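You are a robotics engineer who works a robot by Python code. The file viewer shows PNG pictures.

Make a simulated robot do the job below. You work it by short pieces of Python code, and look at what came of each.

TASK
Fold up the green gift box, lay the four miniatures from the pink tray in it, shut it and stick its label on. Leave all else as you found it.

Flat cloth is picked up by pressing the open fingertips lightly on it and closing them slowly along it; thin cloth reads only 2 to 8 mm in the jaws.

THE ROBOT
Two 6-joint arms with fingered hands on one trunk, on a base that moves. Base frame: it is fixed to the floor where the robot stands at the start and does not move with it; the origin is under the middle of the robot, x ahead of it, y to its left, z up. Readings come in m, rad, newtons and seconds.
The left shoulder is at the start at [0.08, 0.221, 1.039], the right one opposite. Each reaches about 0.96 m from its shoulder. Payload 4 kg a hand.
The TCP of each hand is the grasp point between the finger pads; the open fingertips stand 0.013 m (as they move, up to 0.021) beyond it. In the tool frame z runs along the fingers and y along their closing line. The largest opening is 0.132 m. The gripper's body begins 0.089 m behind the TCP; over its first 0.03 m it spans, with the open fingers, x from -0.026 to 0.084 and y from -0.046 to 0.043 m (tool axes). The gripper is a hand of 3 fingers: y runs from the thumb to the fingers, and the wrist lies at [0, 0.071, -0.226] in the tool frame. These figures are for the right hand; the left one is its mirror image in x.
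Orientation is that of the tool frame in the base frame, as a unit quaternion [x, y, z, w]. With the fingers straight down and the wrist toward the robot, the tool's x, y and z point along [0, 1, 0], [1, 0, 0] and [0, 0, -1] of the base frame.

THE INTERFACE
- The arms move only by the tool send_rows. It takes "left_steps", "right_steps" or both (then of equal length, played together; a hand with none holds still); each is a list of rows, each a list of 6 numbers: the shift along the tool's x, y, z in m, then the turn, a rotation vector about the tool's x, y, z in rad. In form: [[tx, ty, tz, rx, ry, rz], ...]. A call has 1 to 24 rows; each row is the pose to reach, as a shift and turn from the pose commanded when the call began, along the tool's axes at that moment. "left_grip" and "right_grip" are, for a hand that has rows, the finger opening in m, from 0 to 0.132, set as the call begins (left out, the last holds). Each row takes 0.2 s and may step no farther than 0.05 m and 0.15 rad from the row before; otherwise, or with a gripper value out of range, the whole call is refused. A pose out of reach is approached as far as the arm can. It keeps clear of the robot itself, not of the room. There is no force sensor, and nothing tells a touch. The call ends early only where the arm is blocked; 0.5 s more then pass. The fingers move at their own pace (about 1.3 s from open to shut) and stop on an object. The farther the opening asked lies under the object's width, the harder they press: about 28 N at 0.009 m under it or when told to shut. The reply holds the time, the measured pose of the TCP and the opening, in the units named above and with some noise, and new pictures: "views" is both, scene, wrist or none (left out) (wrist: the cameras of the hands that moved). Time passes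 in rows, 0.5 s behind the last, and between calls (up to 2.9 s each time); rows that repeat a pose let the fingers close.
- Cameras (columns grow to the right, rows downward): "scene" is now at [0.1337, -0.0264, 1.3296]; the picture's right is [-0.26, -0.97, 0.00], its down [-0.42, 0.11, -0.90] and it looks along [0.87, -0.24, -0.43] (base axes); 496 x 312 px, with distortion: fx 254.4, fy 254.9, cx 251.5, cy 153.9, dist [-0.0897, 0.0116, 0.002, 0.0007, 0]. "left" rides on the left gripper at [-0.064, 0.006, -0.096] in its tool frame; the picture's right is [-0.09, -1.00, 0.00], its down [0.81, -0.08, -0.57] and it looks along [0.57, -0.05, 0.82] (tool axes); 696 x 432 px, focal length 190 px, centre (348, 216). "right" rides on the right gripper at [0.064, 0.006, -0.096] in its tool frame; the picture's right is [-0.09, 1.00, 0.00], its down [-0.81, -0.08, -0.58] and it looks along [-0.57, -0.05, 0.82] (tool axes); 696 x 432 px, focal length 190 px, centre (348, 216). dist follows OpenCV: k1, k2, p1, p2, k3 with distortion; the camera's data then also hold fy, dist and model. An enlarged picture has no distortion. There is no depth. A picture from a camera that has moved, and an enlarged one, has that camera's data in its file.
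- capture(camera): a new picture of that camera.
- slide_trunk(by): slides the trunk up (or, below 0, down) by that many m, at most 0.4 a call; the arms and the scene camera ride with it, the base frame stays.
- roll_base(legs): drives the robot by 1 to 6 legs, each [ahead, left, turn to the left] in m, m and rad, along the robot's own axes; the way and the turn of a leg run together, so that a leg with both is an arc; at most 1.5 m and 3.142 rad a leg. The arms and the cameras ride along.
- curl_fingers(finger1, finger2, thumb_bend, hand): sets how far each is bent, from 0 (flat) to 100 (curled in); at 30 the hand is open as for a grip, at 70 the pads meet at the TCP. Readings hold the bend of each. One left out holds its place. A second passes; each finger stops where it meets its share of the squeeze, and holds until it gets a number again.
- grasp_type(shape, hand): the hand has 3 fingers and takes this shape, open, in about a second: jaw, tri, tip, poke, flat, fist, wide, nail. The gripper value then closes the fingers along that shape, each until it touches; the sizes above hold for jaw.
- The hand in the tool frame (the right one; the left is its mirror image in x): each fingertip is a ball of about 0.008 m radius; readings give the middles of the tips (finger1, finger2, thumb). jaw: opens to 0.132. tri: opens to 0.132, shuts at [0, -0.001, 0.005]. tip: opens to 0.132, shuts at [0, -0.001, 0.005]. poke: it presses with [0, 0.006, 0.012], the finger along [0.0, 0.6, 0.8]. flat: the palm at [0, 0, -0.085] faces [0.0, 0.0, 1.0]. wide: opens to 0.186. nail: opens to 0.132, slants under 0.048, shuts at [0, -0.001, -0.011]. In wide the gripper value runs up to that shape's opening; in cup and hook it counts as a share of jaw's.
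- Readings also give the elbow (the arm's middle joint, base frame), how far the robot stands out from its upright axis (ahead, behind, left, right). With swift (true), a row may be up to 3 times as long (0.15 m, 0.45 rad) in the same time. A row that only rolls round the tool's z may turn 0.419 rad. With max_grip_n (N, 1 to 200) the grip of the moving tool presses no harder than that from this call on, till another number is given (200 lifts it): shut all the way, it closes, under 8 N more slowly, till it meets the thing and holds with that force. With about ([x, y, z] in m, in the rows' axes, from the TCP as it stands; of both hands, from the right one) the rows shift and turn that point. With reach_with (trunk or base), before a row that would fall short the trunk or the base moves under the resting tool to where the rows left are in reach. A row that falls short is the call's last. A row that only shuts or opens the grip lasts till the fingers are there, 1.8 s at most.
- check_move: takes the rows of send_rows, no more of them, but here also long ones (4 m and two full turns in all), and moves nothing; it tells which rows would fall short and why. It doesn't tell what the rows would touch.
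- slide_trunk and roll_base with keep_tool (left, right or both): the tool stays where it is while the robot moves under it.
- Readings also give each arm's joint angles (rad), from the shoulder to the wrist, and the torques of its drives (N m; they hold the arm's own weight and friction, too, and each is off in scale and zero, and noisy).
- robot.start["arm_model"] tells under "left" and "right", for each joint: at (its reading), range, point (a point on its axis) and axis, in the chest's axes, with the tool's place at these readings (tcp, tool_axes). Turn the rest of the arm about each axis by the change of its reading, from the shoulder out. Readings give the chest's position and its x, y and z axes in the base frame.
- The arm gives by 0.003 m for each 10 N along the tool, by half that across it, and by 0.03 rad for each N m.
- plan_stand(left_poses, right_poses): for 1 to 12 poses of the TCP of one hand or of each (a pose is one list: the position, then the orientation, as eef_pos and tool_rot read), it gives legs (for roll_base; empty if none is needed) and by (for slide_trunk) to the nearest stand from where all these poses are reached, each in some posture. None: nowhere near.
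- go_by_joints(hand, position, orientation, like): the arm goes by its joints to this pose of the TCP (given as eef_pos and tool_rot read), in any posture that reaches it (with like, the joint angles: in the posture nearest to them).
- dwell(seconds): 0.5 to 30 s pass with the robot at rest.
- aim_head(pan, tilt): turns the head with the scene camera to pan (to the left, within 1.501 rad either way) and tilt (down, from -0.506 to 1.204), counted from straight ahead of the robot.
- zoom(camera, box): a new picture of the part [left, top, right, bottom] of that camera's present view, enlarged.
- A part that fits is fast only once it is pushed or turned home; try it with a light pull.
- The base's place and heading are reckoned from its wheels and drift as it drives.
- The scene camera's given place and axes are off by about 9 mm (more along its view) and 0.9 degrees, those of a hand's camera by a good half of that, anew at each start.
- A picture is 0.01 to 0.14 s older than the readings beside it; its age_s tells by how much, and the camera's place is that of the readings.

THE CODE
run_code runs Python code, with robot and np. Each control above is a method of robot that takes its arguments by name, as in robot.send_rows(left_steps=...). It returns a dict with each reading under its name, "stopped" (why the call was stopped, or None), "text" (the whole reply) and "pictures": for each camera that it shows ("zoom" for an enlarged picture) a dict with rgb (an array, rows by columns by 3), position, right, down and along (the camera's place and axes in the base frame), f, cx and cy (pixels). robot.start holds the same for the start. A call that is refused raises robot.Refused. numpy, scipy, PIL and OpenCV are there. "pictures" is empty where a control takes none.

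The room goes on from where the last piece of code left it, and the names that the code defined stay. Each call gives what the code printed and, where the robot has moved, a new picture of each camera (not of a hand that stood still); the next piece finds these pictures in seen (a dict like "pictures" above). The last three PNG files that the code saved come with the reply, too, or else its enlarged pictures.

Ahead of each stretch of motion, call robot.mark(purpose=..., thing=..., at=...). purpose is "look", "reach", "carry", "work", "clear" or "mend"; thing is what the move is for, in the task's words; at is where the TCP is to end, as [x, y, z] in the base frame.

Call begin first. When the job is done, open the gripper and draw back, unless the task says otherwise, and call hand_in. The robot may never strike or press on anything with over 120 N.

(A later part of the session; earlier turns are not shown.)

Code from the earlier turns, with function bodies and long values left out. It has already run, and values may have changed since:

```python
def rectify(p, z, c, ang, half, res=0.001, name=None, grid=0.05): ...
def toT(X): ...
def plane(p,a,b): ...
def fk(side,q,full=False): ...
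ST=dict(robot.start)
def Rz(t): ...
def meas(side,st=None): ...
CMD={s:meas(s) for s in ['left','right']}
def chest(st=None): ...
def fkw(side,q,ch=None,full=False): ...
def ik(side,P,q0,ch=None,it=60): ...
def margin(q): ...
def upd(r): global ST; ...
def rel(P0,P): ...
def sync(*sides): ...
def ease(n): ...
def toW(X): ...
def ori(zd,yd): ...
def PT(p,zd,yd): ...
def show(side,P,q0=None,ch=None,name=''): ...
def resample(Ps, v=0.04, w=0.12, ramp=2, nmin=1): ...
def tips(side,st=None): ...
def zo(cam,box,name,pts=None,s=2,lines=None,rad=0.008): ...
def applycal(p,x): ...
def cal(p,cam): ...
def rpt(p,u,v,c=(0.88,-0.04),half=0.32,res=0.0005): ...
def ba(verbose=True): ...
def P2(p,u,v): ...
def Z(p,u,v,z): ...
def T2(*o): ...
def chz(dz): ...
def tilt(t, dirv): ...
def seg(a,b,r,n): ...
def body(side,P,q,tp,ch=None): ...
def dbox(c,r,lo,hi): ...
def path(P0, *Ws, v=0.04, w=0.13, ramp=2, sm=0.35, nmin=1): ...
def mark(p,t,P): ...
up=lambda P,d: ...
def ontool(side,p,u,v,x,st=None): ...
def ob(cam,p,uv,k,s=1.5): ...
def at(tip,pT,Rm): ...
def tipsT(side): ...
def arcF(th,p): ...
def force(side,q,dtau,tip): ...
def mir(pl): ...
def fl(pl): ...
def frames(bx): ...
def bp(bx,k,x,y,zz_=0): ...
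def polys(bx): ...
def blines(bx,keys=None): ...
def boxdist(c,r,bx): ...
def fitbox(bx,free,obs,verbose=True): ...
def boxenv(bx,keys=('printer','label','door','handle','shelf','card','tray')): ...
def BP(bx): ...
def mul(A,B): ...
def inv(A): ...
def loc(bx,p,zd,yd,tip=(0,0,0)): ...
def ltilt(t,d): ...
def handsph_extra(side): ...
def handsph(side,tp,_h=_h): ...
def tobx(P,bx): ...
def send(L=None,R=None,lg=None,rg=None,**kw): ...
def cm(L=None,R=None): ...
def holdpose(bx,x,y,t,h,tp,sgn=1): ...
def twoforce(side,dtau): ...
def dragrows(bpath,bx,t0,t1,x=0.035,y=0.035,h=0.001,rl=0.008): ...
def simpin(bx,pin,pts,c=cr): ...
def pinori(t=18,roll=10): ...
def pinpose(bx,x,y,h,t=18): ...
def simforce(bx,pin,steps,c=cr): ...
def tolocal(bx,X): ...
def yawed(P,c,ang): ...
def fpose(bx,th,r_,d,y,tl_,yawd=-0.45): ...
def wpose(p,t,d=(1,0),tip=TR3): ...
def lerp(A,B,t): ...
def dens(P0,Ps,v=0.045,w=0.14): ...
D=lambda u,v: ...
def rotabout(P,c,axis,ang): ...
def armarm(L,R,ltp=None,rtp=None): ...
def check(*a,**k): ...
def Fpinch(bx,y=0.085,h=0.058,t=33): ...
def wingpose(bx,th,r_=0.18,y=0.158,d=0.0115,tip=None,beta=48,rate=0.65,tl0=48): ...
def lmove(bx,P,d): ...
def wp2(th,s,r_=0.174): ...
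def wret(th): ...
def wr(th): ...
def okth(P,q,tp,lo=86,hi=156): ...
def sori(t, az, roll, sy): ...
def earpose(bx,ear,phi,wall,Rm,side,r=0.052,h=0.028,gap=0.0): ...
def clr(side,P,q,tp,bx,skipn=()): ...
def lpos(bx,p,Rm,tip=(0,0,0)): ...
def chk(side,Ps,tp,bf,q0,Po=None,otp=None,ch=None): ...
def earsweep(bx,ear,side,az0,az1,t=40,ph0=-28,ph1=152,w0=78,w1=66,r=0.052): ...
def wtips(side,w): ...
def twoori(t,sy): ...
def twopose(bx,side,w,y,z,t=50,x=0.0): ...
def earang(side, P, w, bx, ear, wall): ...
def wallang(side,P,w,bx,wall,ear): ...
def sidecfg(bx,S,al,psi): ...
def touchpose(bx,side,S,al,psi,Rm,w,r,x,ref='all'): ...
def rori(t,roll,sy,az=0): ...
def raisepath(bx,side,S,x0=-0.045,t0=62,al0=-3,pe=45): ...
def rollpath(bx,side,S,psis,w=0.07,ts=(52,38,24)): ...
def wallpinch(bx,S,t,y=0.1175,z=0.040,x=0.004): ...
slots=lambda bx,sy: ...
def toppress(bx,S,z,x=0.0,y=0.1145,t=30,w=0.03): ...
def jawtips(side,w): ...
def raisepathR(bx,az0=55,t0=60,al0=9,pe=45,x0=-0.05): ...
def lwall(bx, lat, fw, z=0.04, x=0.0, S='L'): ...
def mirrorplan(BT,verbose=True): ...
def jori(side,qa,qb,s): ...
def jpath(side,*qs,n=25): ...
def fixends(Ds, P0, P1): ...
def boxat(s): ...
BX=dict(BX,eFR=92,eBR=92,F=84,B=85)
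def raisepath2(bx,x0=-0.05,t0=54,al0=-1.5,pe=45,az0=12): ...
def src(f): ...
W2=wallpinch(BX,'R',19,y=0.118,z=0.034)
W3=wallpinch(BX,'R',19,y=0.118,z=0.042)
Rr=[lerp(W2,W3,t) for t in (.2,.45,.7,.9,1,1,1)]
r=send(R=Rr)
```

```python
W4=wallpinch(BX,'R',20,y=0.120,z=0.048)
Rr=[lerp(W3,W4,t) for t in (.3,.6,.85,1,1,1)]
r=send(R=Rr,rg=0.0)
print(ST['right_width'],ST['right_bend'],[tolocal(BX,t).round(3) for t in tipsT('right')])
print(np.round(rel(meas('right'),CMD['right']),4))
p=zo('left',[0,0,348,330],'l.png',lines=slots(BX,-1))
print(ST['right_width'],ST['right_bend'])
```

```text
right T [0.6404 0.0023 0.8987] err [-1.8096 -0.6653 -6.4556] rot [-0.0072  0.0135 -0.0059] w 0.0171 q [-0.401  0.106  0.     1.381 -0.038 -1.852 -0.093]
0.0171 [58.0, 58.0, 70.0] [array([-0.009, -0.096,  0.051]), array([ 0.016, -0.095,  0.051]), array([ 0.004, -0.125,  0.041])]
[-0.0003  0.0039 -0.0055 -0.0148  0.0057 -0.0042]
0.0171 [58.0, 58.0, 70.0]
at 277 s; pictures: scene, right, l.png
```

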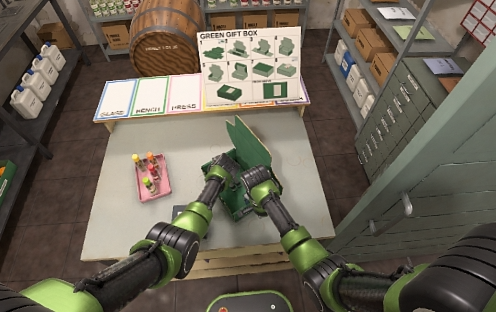

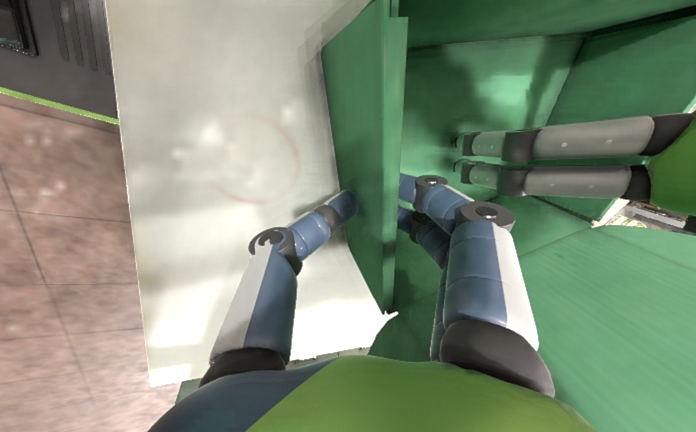

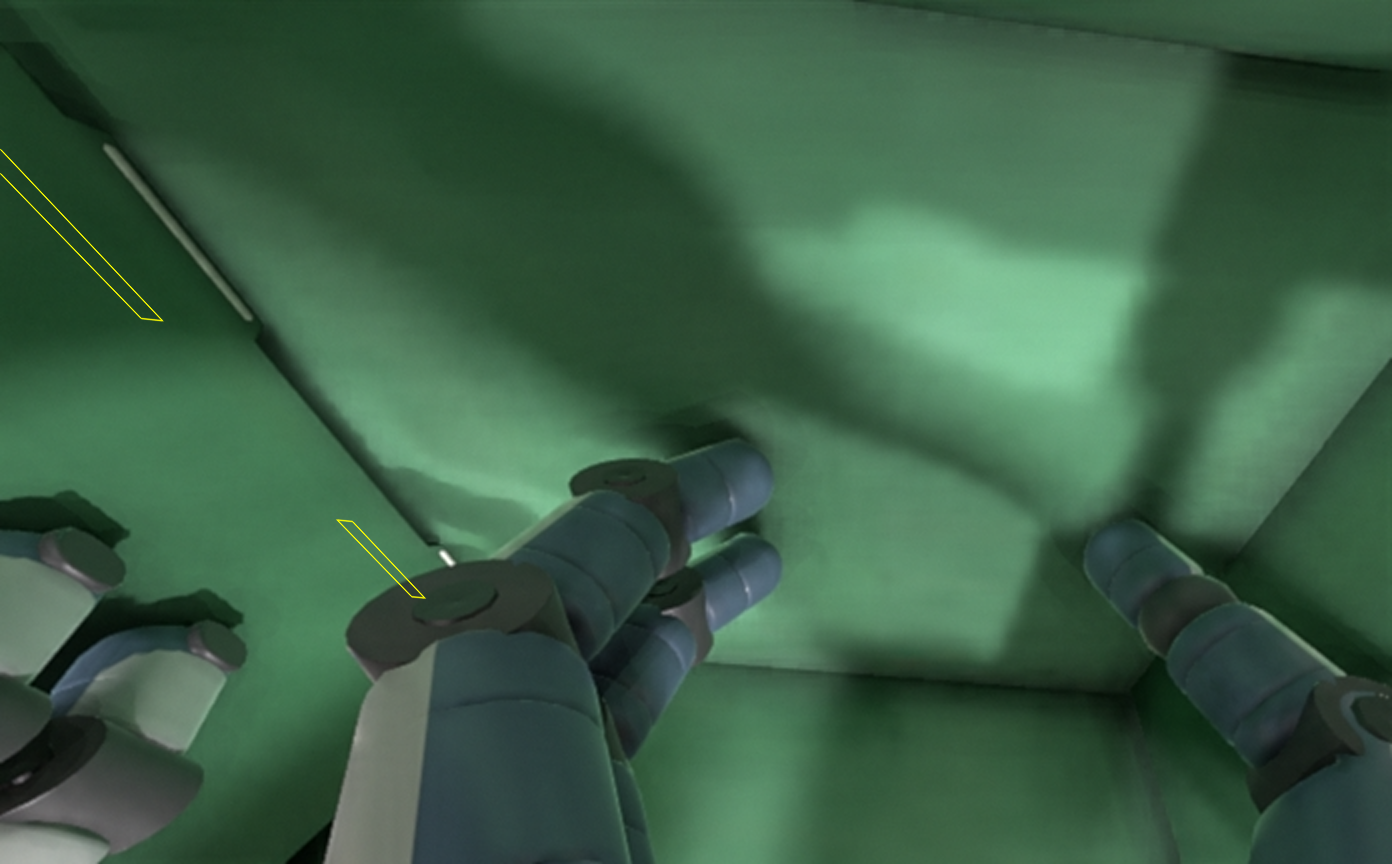

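```python
tpf=np.array([[0.012,0.040,0.005],[-0.012,0.040,0.005],[0,-0.009,0.004]])
tpc=np.array([[0.012,0.010,0.005],[-0.012,0.010,0.005],[0,-0.009,0.004]])
bs=sidecfg(BX,'R',90,162)
for t,z in ((19,0.016),(17,0.016),(15,0.016),(17,0.02)):
    W=wallpinch(BX,'R',t,y=0.1225,z=z)
    print(t,z);chk('right',[W],tpf,bs,ST['right_joint angles']);chk('right',[W],tpc,sidecfg(BX,'R',90,180),ST['right_joint angles'])
print([tolocal(BX,t).round(3) for t in tipsT('left')])
chk('right',[meas('right')],ST['right_fingertips'],bs,ST['right_joint angles'],Po=meas('left'))
```

```text
19 0.016
n 1 err 0.0000 marg 0.24 q [-0.4   0.13  0.    1.27 -0.04 -1.77 -0.1 ] {'base': (0.006, 0, 23), 'eFR': (0.008, 0, 23), 'eBR': (0.004, 0, 23), 'R': (0.0, 0, 23), 'Rs': (0.009, 0, 10), 'Ri': (0.002, 0, 7), 'table': (0.007, 0, 23), 'ARM': (0.008, 0, 32)}
n 1 err 0.0000 marg 0.24 q [-0.4   0.13  0.    1.27 -0.04 -1.77 -0.1 ] {'base': (0.006, 0, 23), 'eFR': (-0.006, 0, 7), 'eBR': (-0.006, 0, 15), 'R': (-0.002, 0, 7), 'Rs': (-0.003, 0, 2), 'Ri': (-0.008, 0, 7), 'table': (0.007, 0, 23), 'ARM': (0.008, 0, 32)}
17 0.016
n 1 err 0.0000 marg 0.21 q [-0.4   0.16  0.    1.24 -0.04 -1.8  -0.1 ] {'base': (0.007, 0, 23), 'eFR': (0.008, 0, 23), 'eBR': (0.005, 0, 23), 'R': (0.0, 0, 23), 'Rs': (0.011, 0, 1), 'Ri': (0.002, 0, 15), 'table': (0.008, 0, 23), 'ARM': (0.001, 0, 32)}
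n 1 err 0.0000 marg 0.21 q [-0.4   0.16  0.    1.24 -0.04 -1.8  -0.1 ] {'base': (0.007, 0, 23), 'eFR': (-0.006, 0, 7), 'eBR': (-0.005, 0, 15), 'R': (-0.002, 0, 15), 'Rs': (-0.001, 0, 2), 'Ri': (-0.008, 0, 15), 'table': (0.008, 0, 23), 'ARM': (0.001, 0, 32)}
15 0.016
n 1 err 0.0000 marg 0.18 q [-0.4   0.18  0.    1.21 -0.04 -1.82 -0.1 ] {'base': (0.007, 0, 23), 'eFR': (0.008, 0, 23), 'eBR': (0.005, 0, 23), 'R': (0.0, 0, 23), 'Rs': (0.011, 0, 1), 'Ri': (0.002, 0, 7), 'table': (0.008, 0, 23), 'ARM': (-0.006, 0, 32)}
n 1 err 0.0000 marg 0.18 q [-0.4   0.18  0.    1.21 -0.04 -1.82 -0.1 ] {'base': (0.007, 0, 23), 'eFR': (-0.006, 0, 7), 'eBR': (-0.005, 0, 15), 'R': (-0.002, 0, 7), 'Rs': (0.001, 0, 2), 'Ri': (-0.008, 0, 7), 'table': (0.008, 0, 23), 'ARM': (-0.006, 0, 32)}
17 0.02
n 1 err 0.0000 marg 0.20 q [-0.4   0.15  0.    1.26 -0.04 -1.81 -0.1 ] {'base': (0.01, 0, 23), 'eFR': (0.008, 0, 23), 'eBR': (0.005, 0, 23), 'R': (0.0, 0, 23), 'Rs': (0.013, 0, 2), 'Ri': (0.003, 0, 15), 'table': (0.012, 0, 23), 'ARM': (0.003, 0, 32)}
n 1 err 0.0000 marg 0.20 q [-0.4   0.15  0.    1.26 -0.04 -1.81 -0.1 ] {'base': (0.01, 0, 23), 'eFR': (-0.006, 0, 7), 'eBR': (-0.005, 0, 15), 'R': (-0.002, 0, 15), 'Rs': (0.0, 0, 2), 'Ri': (-0.008, 0, 15), 'table': (0.012, 0, 23), 'ARM': (0.003, 0, 32)}
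[array([-0.01 , -0.001,  0.012]), array([ 0.014, -0.   ,  0.015]), array([0.003, 0.086, 0.011])]
n 1 err 0.0000 marg 0.16 q [-0.4   0.11  0.    1.37 -0.04 -1.85 -0.09] {'eFR': (0.006, 0, 23), 'eBR': (-0.0, 0, 23), 'R': (-0.006, 0, 23), 'Rs': (0.014, 0, 5), 'Ri': (-0.002, 0, 7), 'ARM': (0.014, 0, 32)}
at 277 s; pictures: none, as the robot has not moved
```

```python
WL=wallpinch(BX,'R',19.5,y=0.1215,z=0.017)
mark('mend','green gift box: right inner wall',WL)
upd(robot.curl_fingers(finger1=51,finger2=51,hand='right'))
print(ST['right_bend'],[tolocal(BX,t).round(3) for t in tipsT('right')])
WL0=wallpinch(BX,'R',19.5,y=0.1235,z=0.030)
r=send(R=path(CMD['right'],WL0,WL,v=0.008,ramp=1))
print(ST['right_width'],ST['right_bend'],[tolocal(BX,t).round(3) for t in tipsT('right')])
print(np.round(rel(meas('right'),CMD['right']),4))
p=zo('left',[0,0,348,330],'l.png',lines=slots(BX,-1))
```

```text
[52.0, 58.0, 70.0] [array([-0.01 , -0.085,  0.061]), array([ 0.014, -0.093,  0.058]), array([ 0.003, -0.126,  0.044])]
right T [0.6412 0.0039 0.877 ] err [0.2111 1.5691 2.8326] rot [ 0.005  -0.0011 -0.0028] w 0.0328 q [-0.396  0.12   0.     1.295 -0.028 -1.77  -0.099]
0.0328 [50.0, 49.0, 70.0] [array([-0.009, -0.082,  0.034]), array([ 0.015, -0.081,  0.033]), array([ 0.003, -0.126,  0.019])]
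[-0.0013 -0.0018  0.0024  0.0022 -0.0035 -0.0042]
at 280 s; pictures: scene, right, l.png
```

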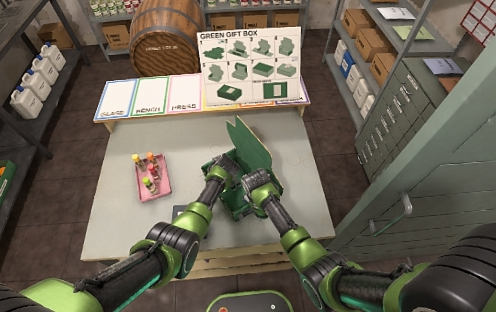

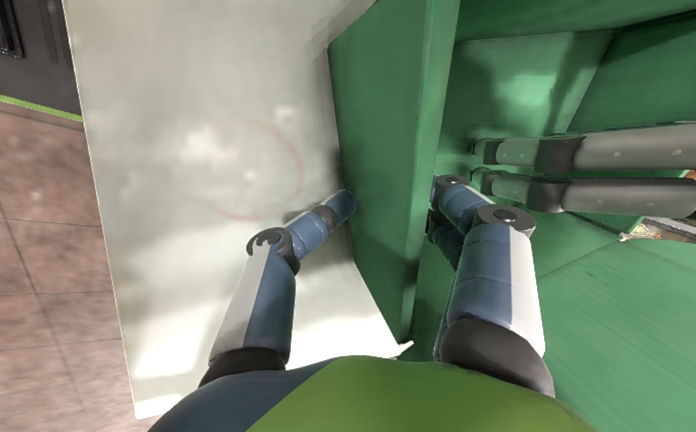

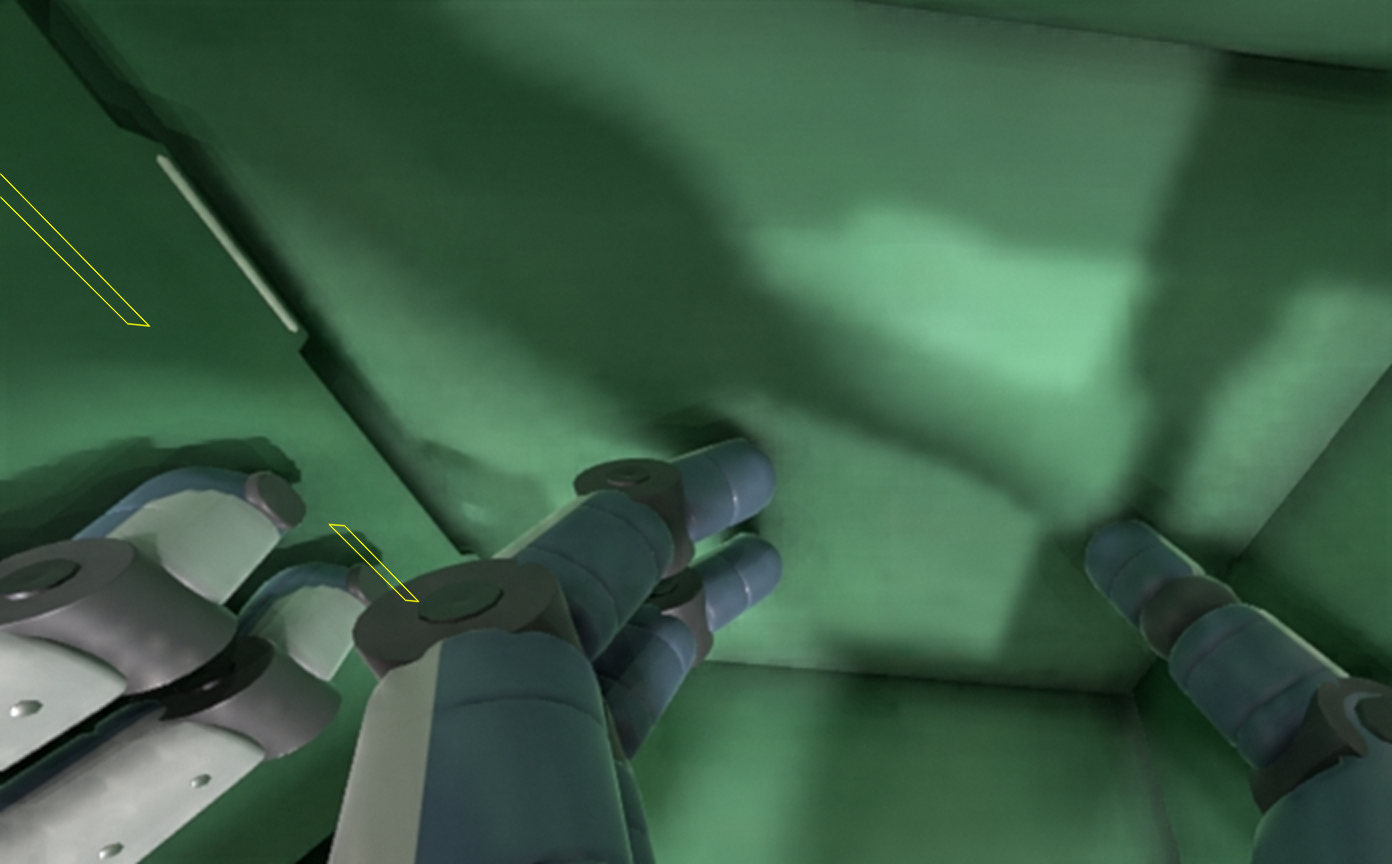

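```python
WA=wallpinch(BX,'R',19.5,y=0.1215,z=0.020);WB=wallpinch(BX,'R',19.5,y=0.1215,z=0.026)
mark('work','green gift box: right inner wall',WB)
r=send(R=[WA]*9+[lerp(WA,WB,t) for t in (.2,.4,.6,.8,1)],rg=0.0,max_grip_n=200)
print(ST['right_width'],ST['right_bend'],[tolocal(BX,t).round(3) for t in tipsT('right')])
print(np.round(rel(meas('right'),CMD['right']),4))
p=zo('left',[0,0,348,330],'l.png',lines=slots(BX,-1))
```

```text
right T [0.6398 0.0006 0.8775] err [-1.1952 -1.7023 -5.6674] rot [-0.0005  0.0083 -0.0021] w 0.018 q [-0.398  0.119  0.     1.304 -0.033 -1.789 -0.096]
0.018 [56.0, 56.0, 70.0] [array([-0.007, -0.093,  0.03 ]), array([ 0.017, -0.093,  0.03 ]), array([ 0.005, -0.124,  0.021])]
[ 0.0009  0.0036 -0.0048 -0.0082 -0.0007 -0.0024]
at 284 s; pictures: scene, right, l.png
```

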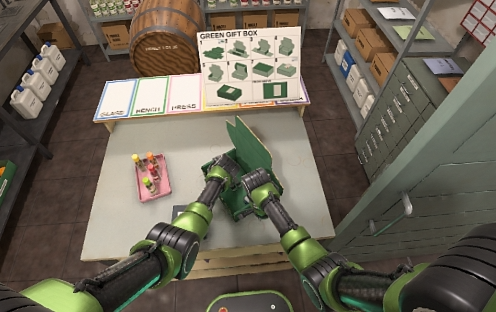

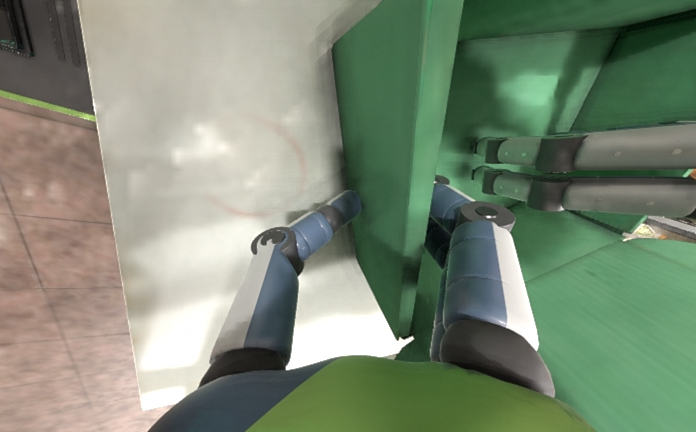

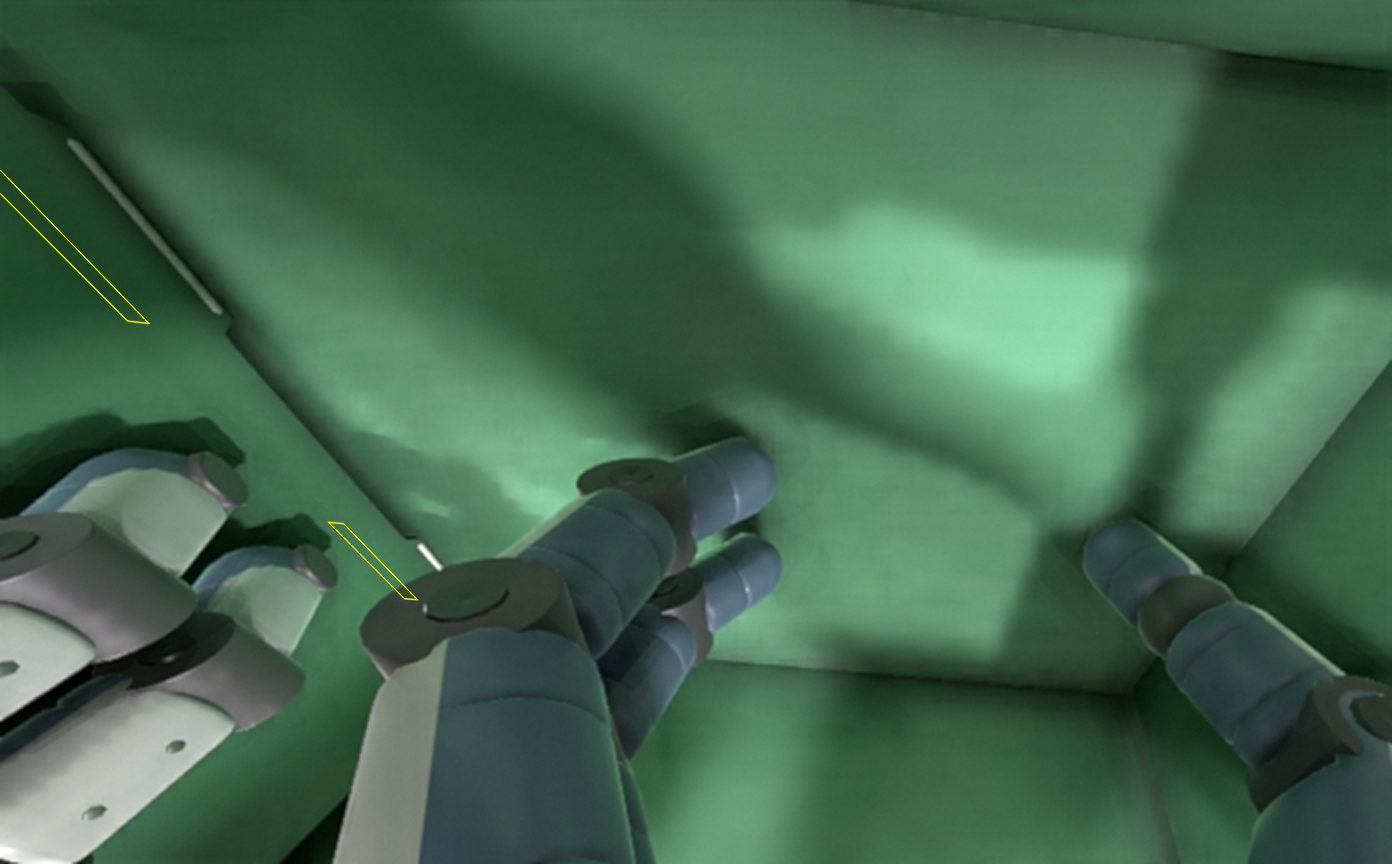

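```python
r=robot.capture(camera='left');upd(r)
print(ST['time'],ST['right_width'],ST['right_bend'],[tolocal(BX,t).round(3) for t in tipsT('right')])
print(np.round(rel(meas('right'),CMD['right']),4),np.round(rel(meas('left'),CMD['left']),4))
pl=zo('left',[0,0,174,165],'l.png',lines=slots(BX,-1))
pr=zo('right',[280,0,560,380],'r.png')
```

```text
283.5 0.018 [56.0, 56.0, 70.0] [array([-0.007, -0.093,  0.03 ]), array([ 0.017, -0.093,  0.03 ]), array([ 0.005, -0.124,  0.021])]
[ 0.0009  0.0036 -0.0048 -0.0082 -0.0007 -0.0024] [-0.0045  0.0044  0.0182 -0.0049  0.0004 -0.0015]
at 285 s; pictures: l.png, r.png
```

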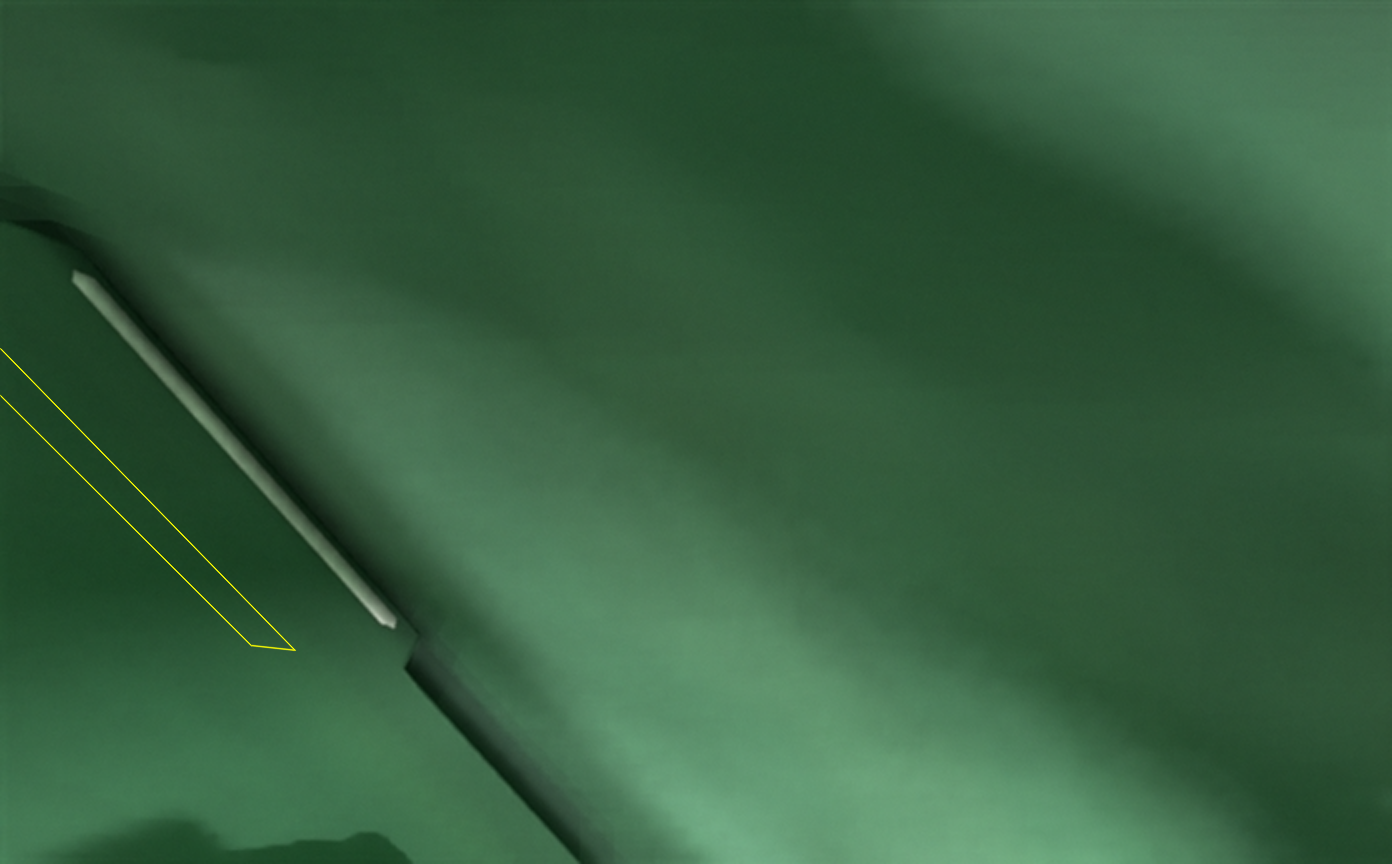

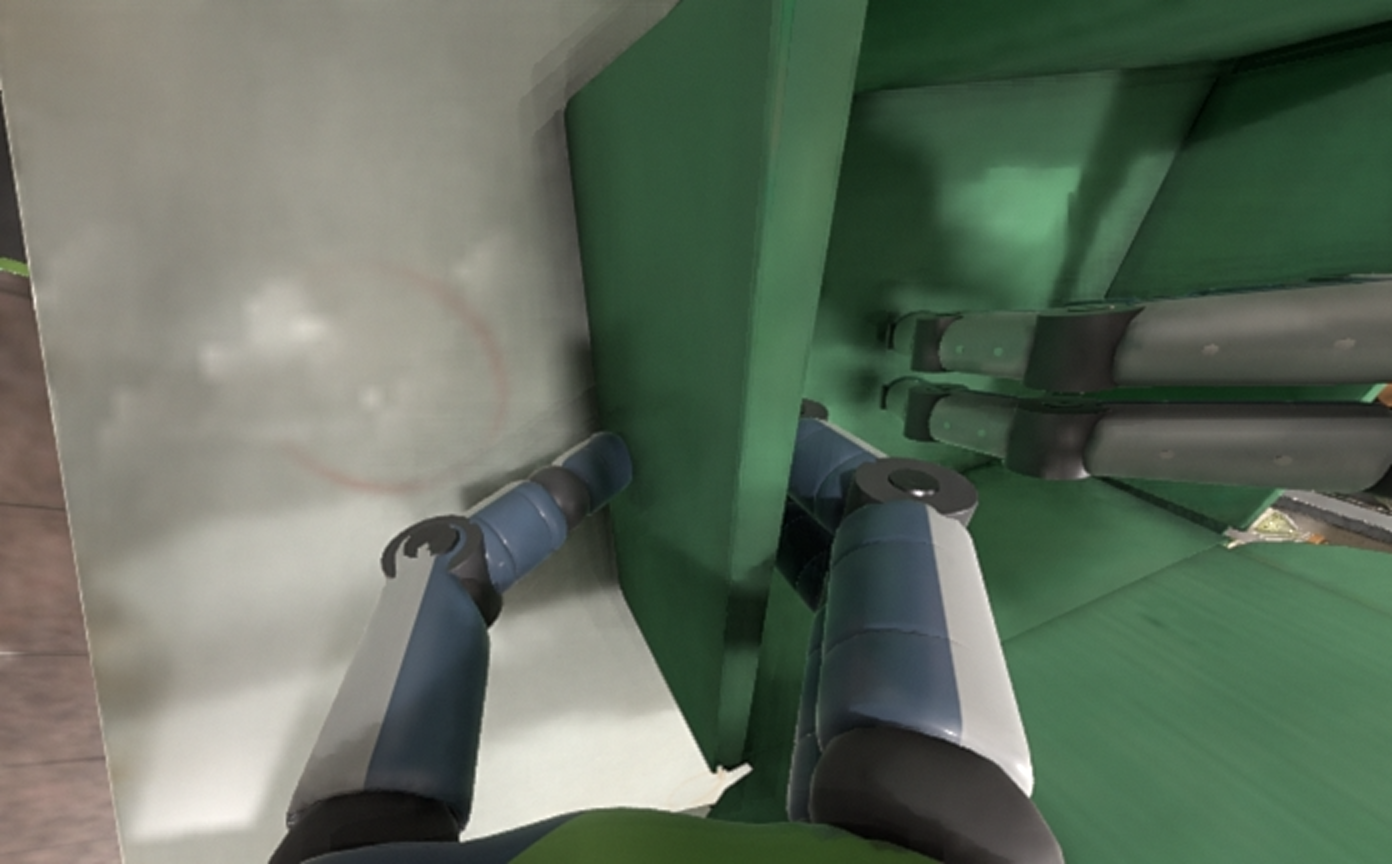

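```python
WC=wallpinch(BX,'R',19.5,y=0.1215,z=0.030)
r=send(R=[lerp(WB,WC,t) for t in (.25,.5,.75,1,1)])
print(ST['right_width'],ST['right_bend'],[tolocal(BX,t).round(3) for t in tipsT('right')])
print(np.round(rel(meas('right'),CMD['right']),4))
p=zo('left',[0,0,348,330],'l.png',lines=slots(BX,-1))
```

```text
right T [0.6376 0.0008 0.8818] err [-3.3336 -1.4434 -5.3674] rot [-0.0009  0.0141 -0.0035] w 0.0112 q [-0.398  0.115  0.     1.319 -0.033 -1.805 -0.098]
0.0112 [62.0, 61.0, 70.0] [array([-0.008, -0.103,  0.033]), array([ 0.015, -0.103,  0.033]), array([ 0.004, -0.125,  0.027])]
[-0.0003  0.0052 -0.0039 -0.014  -0.001  -0.0041]
at 287 s; pictures: scene, right, l.png
```

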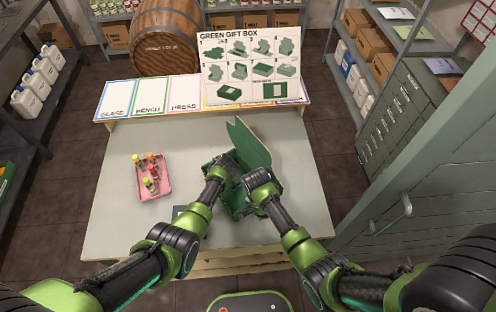

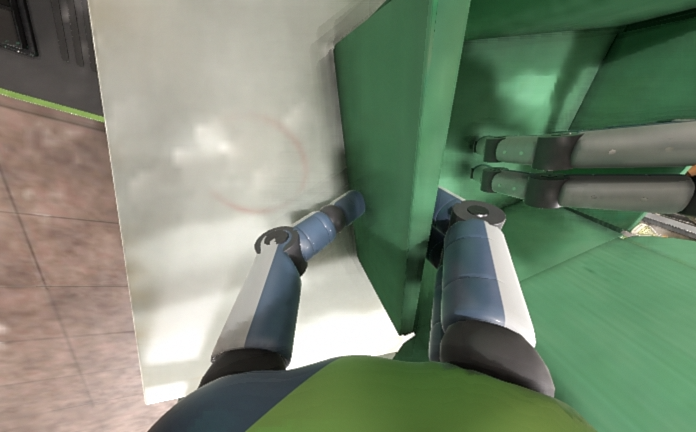

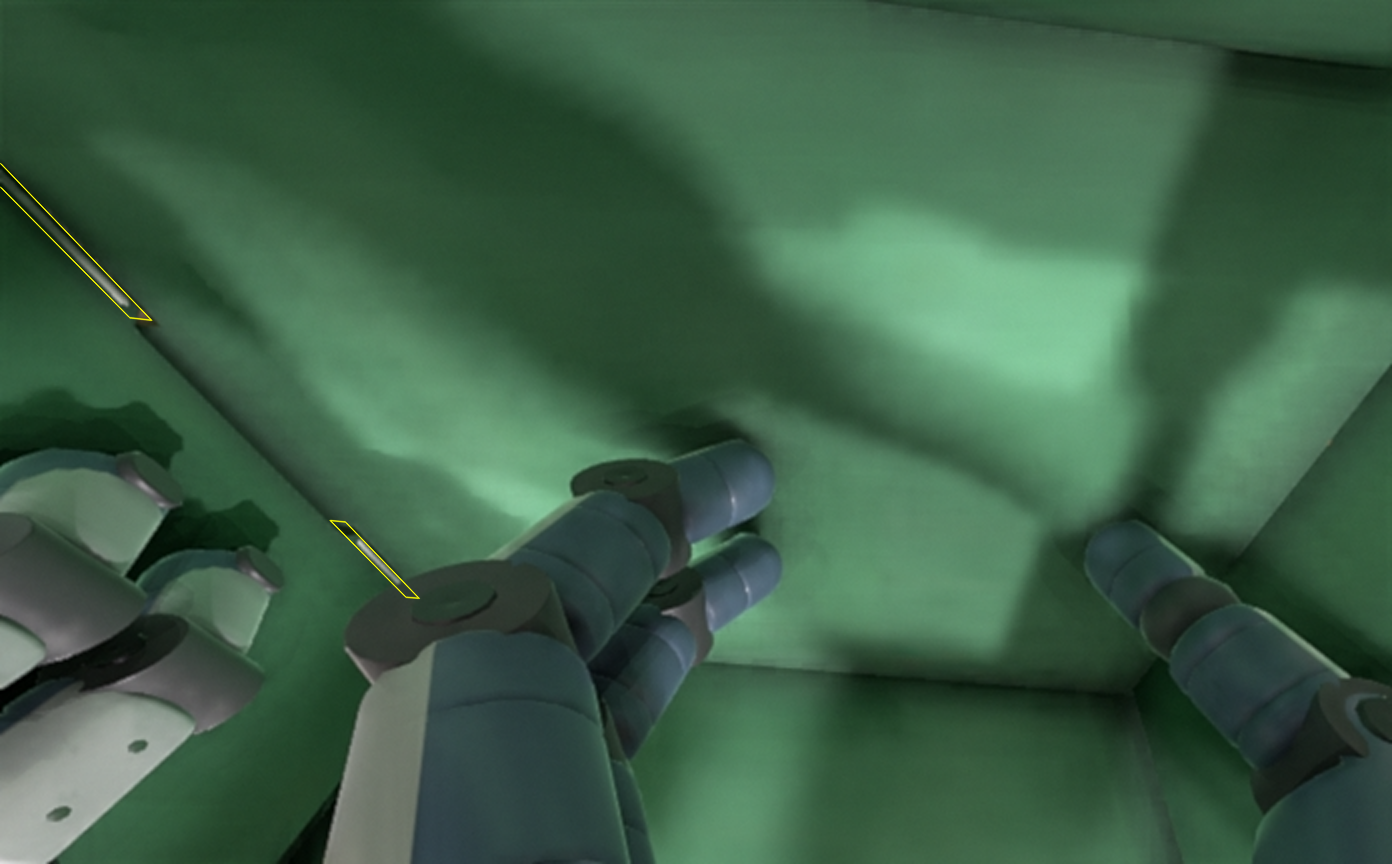

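```python
WD=wallpinch(BX,'R',19.5,y=0.1205,z=0.012)
mark('work','green gift box: right tabs',WD)
r=send(R=path(CMD['right'],WD,v=0.005,ramp=1))
print(ST['right_width'],ST['right_bend'],[tolocal(BX,t).round(3) for t in tipsT('right')])
print(np.round(rel(meas('right'),CMD['right']),4))
p=zo('left',[0,0,174,200],'l.png')
pr=zo('right',[280,0,560,380],'r.png')
```

```text
right T [ 0.6359 -0.0015  0.8738] err [-5.9741 -4.2481  4.6326] rot [ 0.0011 -0.0029 -0.0035] w 0.0138 q [-0.396  0.113  0.     1.297 -0.033 -1.766 -0.098]
0.0138 [60.0, 60.0, 70.0] [array([-0.007, -0.104,  0.026]), array([ 0.018, -0.104,  0.026]), array([ 0.005, -0.125,  0.022])]
[ 0.0009  0.0053  0.0068  0.0031  0.0008 -0.0034]
at 288 s; pictures: scene, right, l.png, r.png
```

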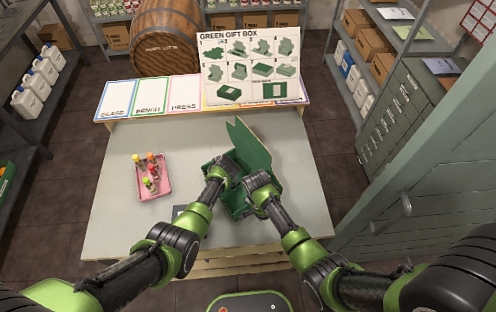

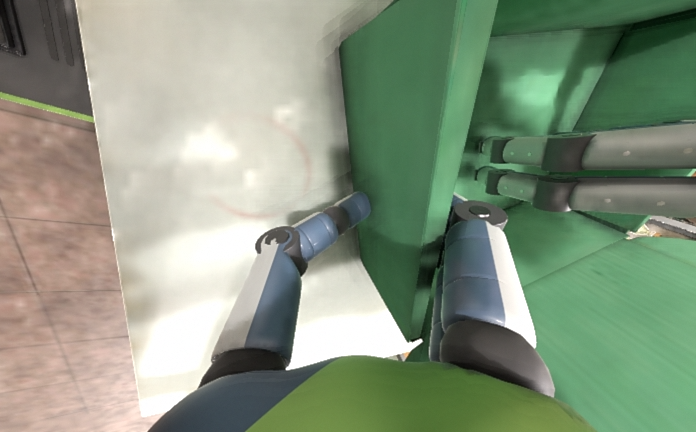

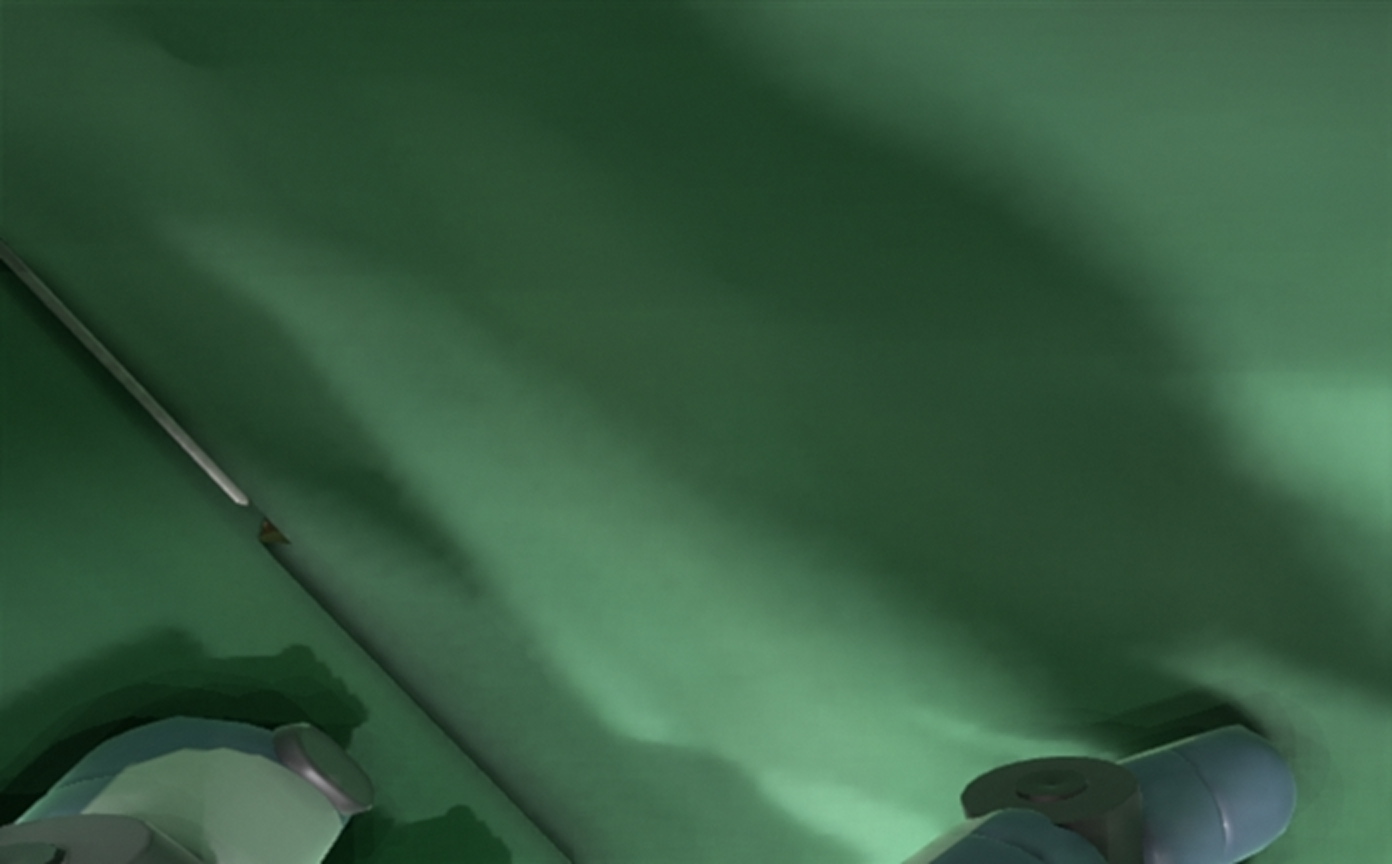

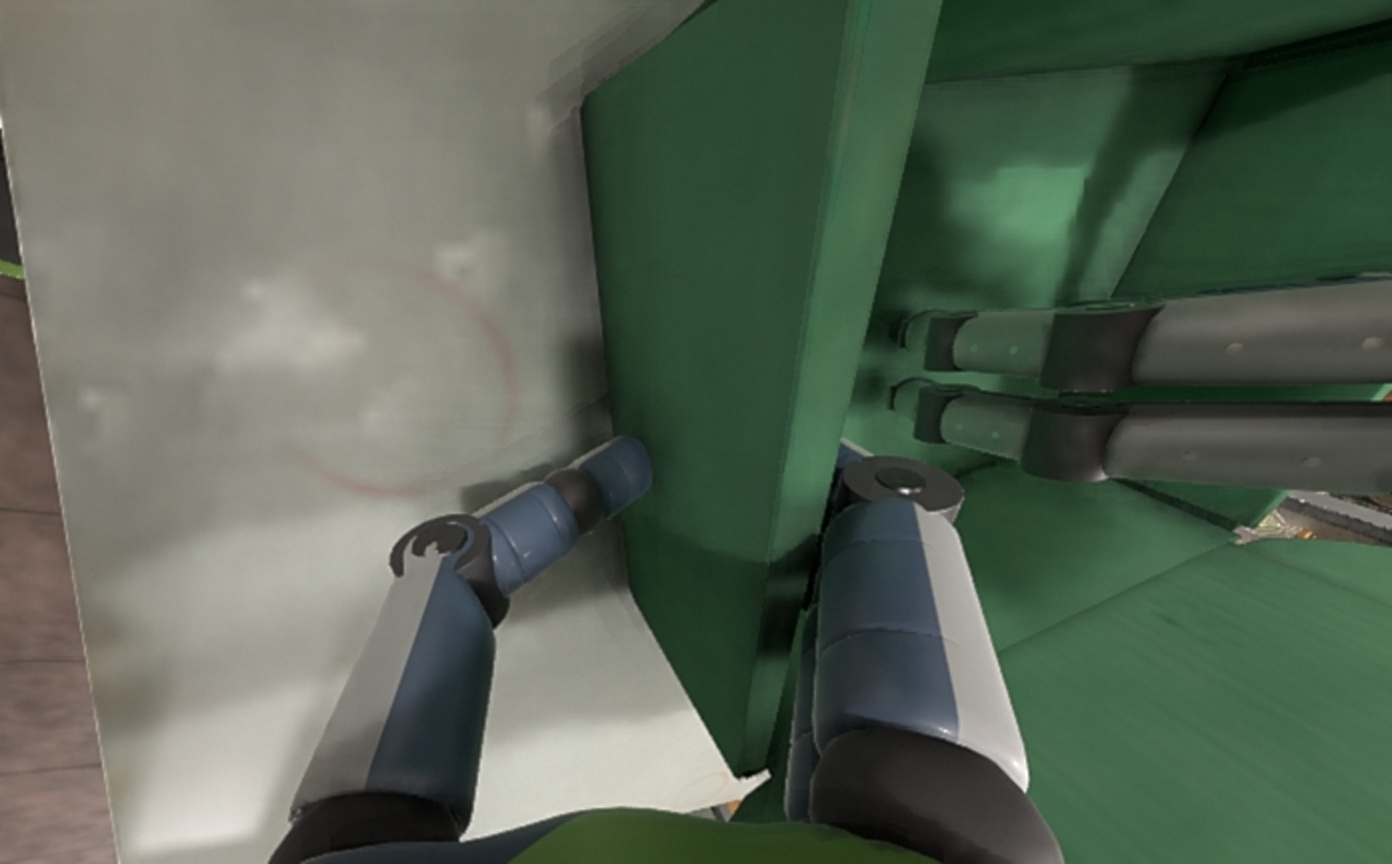

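```python
U1=wallpinch(BX,'R',20,y=0.1145,z=0.024);U2=wallpinch(BX,'R',22,y=0.1155,z=0.092);U3=toppress(BX,'R',0.102,y=0.114)
Rr=[lerp(WD,U1,.6),U1,U1]+path(U1,U2,U3,v=0.025,ramp=1,sm=0.25)
chk('right',Rr,jawtips('right',0.03),sidecfg(BX,'R',90,180),ST['right_joint angles'])
mark('reach','green gift box: top of the right wall',U3)
r=send(R=Rr,rg=0.034)
print(ST['right_width'],ST['right_bend'],[tolocal(BX,t).round(3) for t in tipsT('right')])
p=zo('left',[0,0,348,330],'l.png')
pr=zo('right',[220,20,500,340],'r.png',lines=blines(sidecfg(BX,'R',90,180),['R','Rs']))
```

```text
n 8 err 0.0000 marg 0.09 q [-0.39 -0.05  0.    1.68 -0.02 -1.81 -0.11] {'base': (0.012, 0, 23), 'eFR': (0.012, 0, 7), 'eBR': (0.01, 1, 23), 'R': (0.006, 1, 23), 'Rs': (0.009, 5, 23), 'Ri': (0.009, 0, 2), 'table': (0.005, 0, 23), 'ARM': (0.007, 0, 32)}
right T [0.6261 0.0009 0.9484] err [-0.9751  1.5178  0.173 ] rot [ 0.0027 -0.0002 -0.0027] w 0.0341 q [-0.394 -0.063  0.     1.703 -0.014 -1.817 -0.101]
0.0341 [60.0, 60.0, 60.0] [array([-0.014, -0.112,  0.104]), array([ 0.011, -0.113,  0.103]), array([-0.002, -0.157,  0.079])]
at 291 s; pictures: scene, right, l.png, r.png
```

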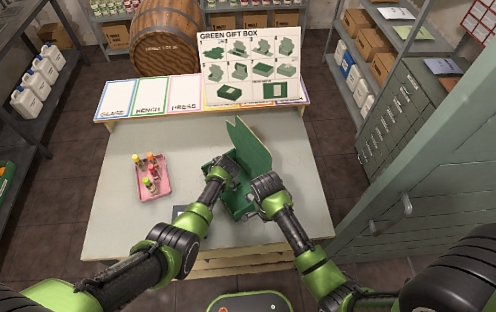

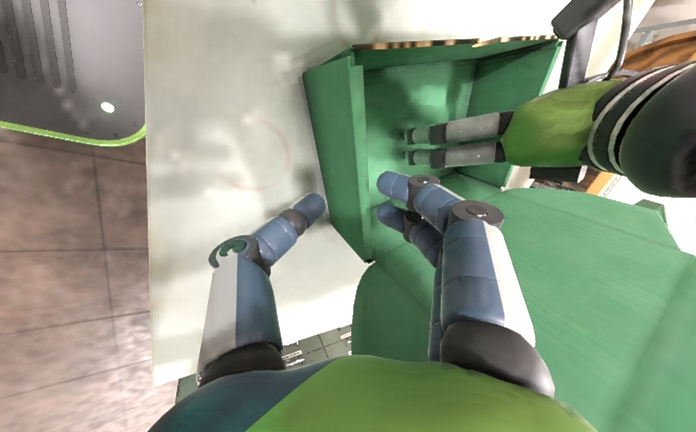

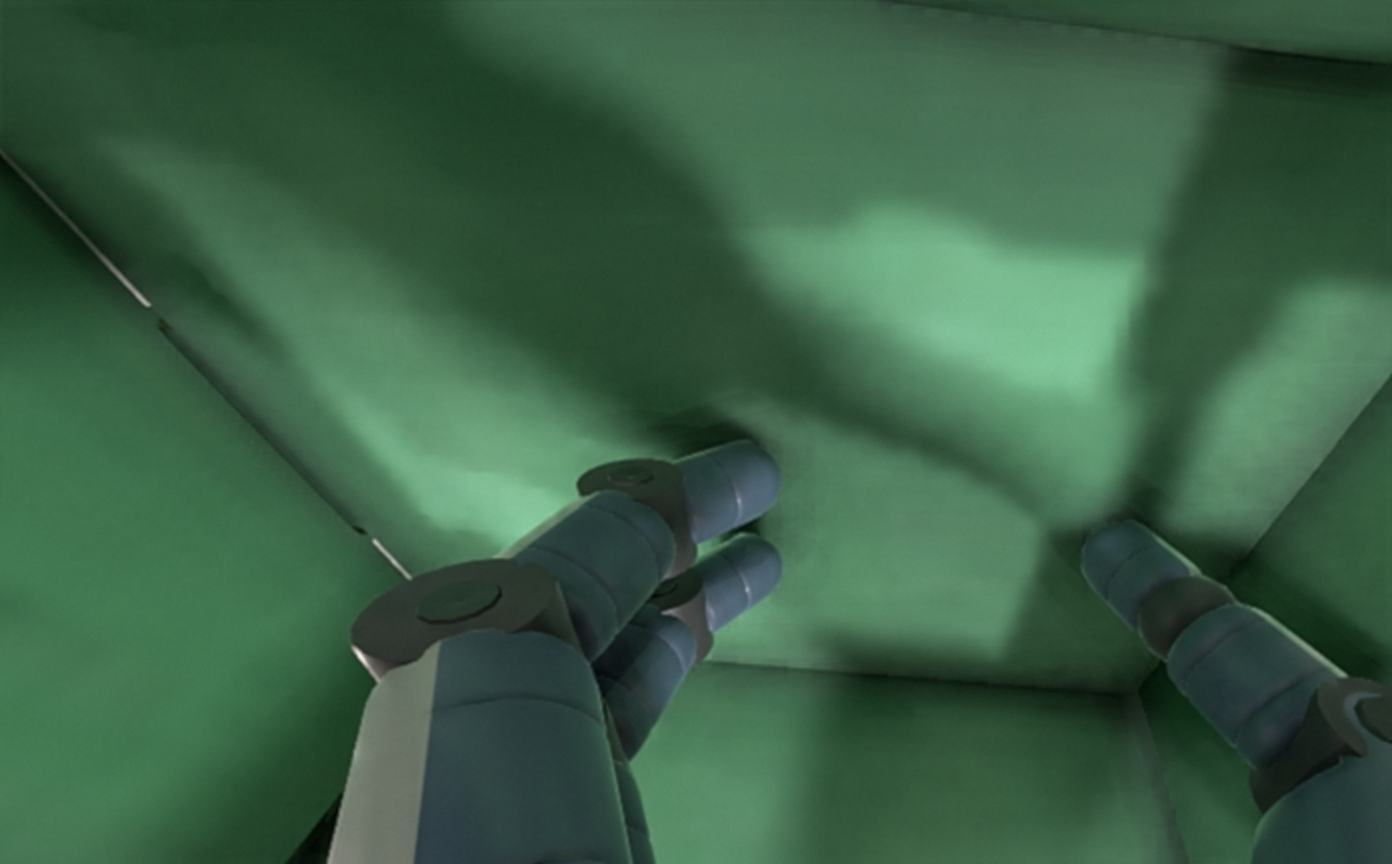

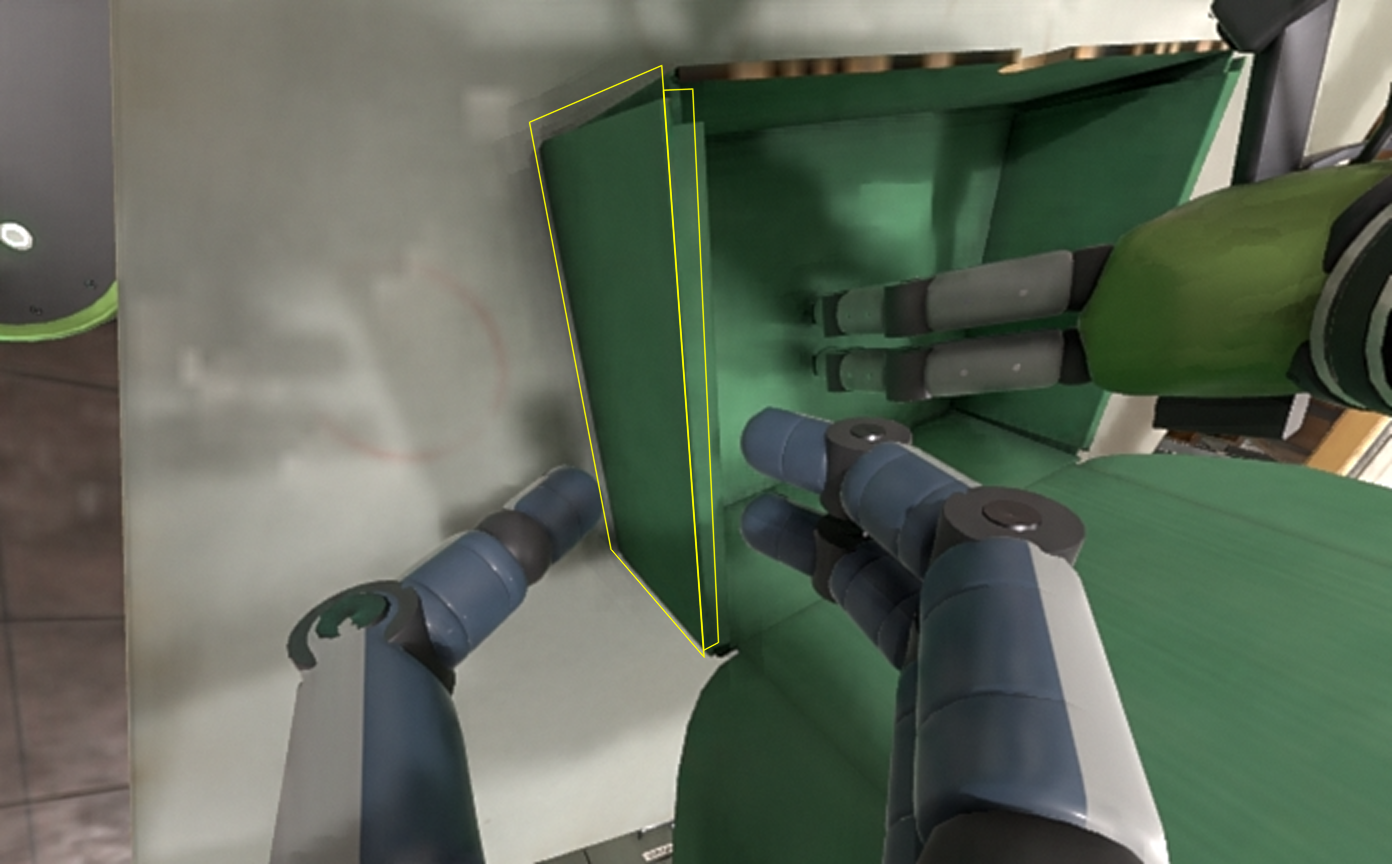

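```python
V1=toppress(BX,'R',0.090,x=0.005,y=0.1145,w=0.034);V2=toppress(BX,'R',0.070,x=0.005,y=0.1145,w=0.034)
mark('work','green gift box: right tabs',V2)
r=send(R=[V1]+path(V1,V2,v=0.005,ramp=1)+[V2])
print(ST['right_width'],ST['right_bend'],[tolocal(BX,t).round(4) for t in tipsT('right')])
print(np.round(rel(meas('right'),CMD['right']),4))
p=zo('left',[0,0,174,240],'l.png')
pr=zo('right',[220,20,500,340],'r.png')
```

```text
right T [ 0.6275 -0.005   0.9256] err [-0.0302  1.1287 10.373 ] rot [ 0.0052 -0.0306 -0.0045] w 0.0354 q [-0.379 -0.079  0.     1.644 -0.016 -1.712 -0.113]
0.0354 [58.0, 58.0, 60.0] [array([-0.0079, -0.1115,  0.0829]), array([ 0.0157, -0.1115,  0.0818]), array([ 0.0041, -0.1585,  0.0551])]
[-0.001  -0.0059  0.0086  0.031   0.004  -0.0029]
at 294 s; pictures: scene, right, l.png, r.png
```

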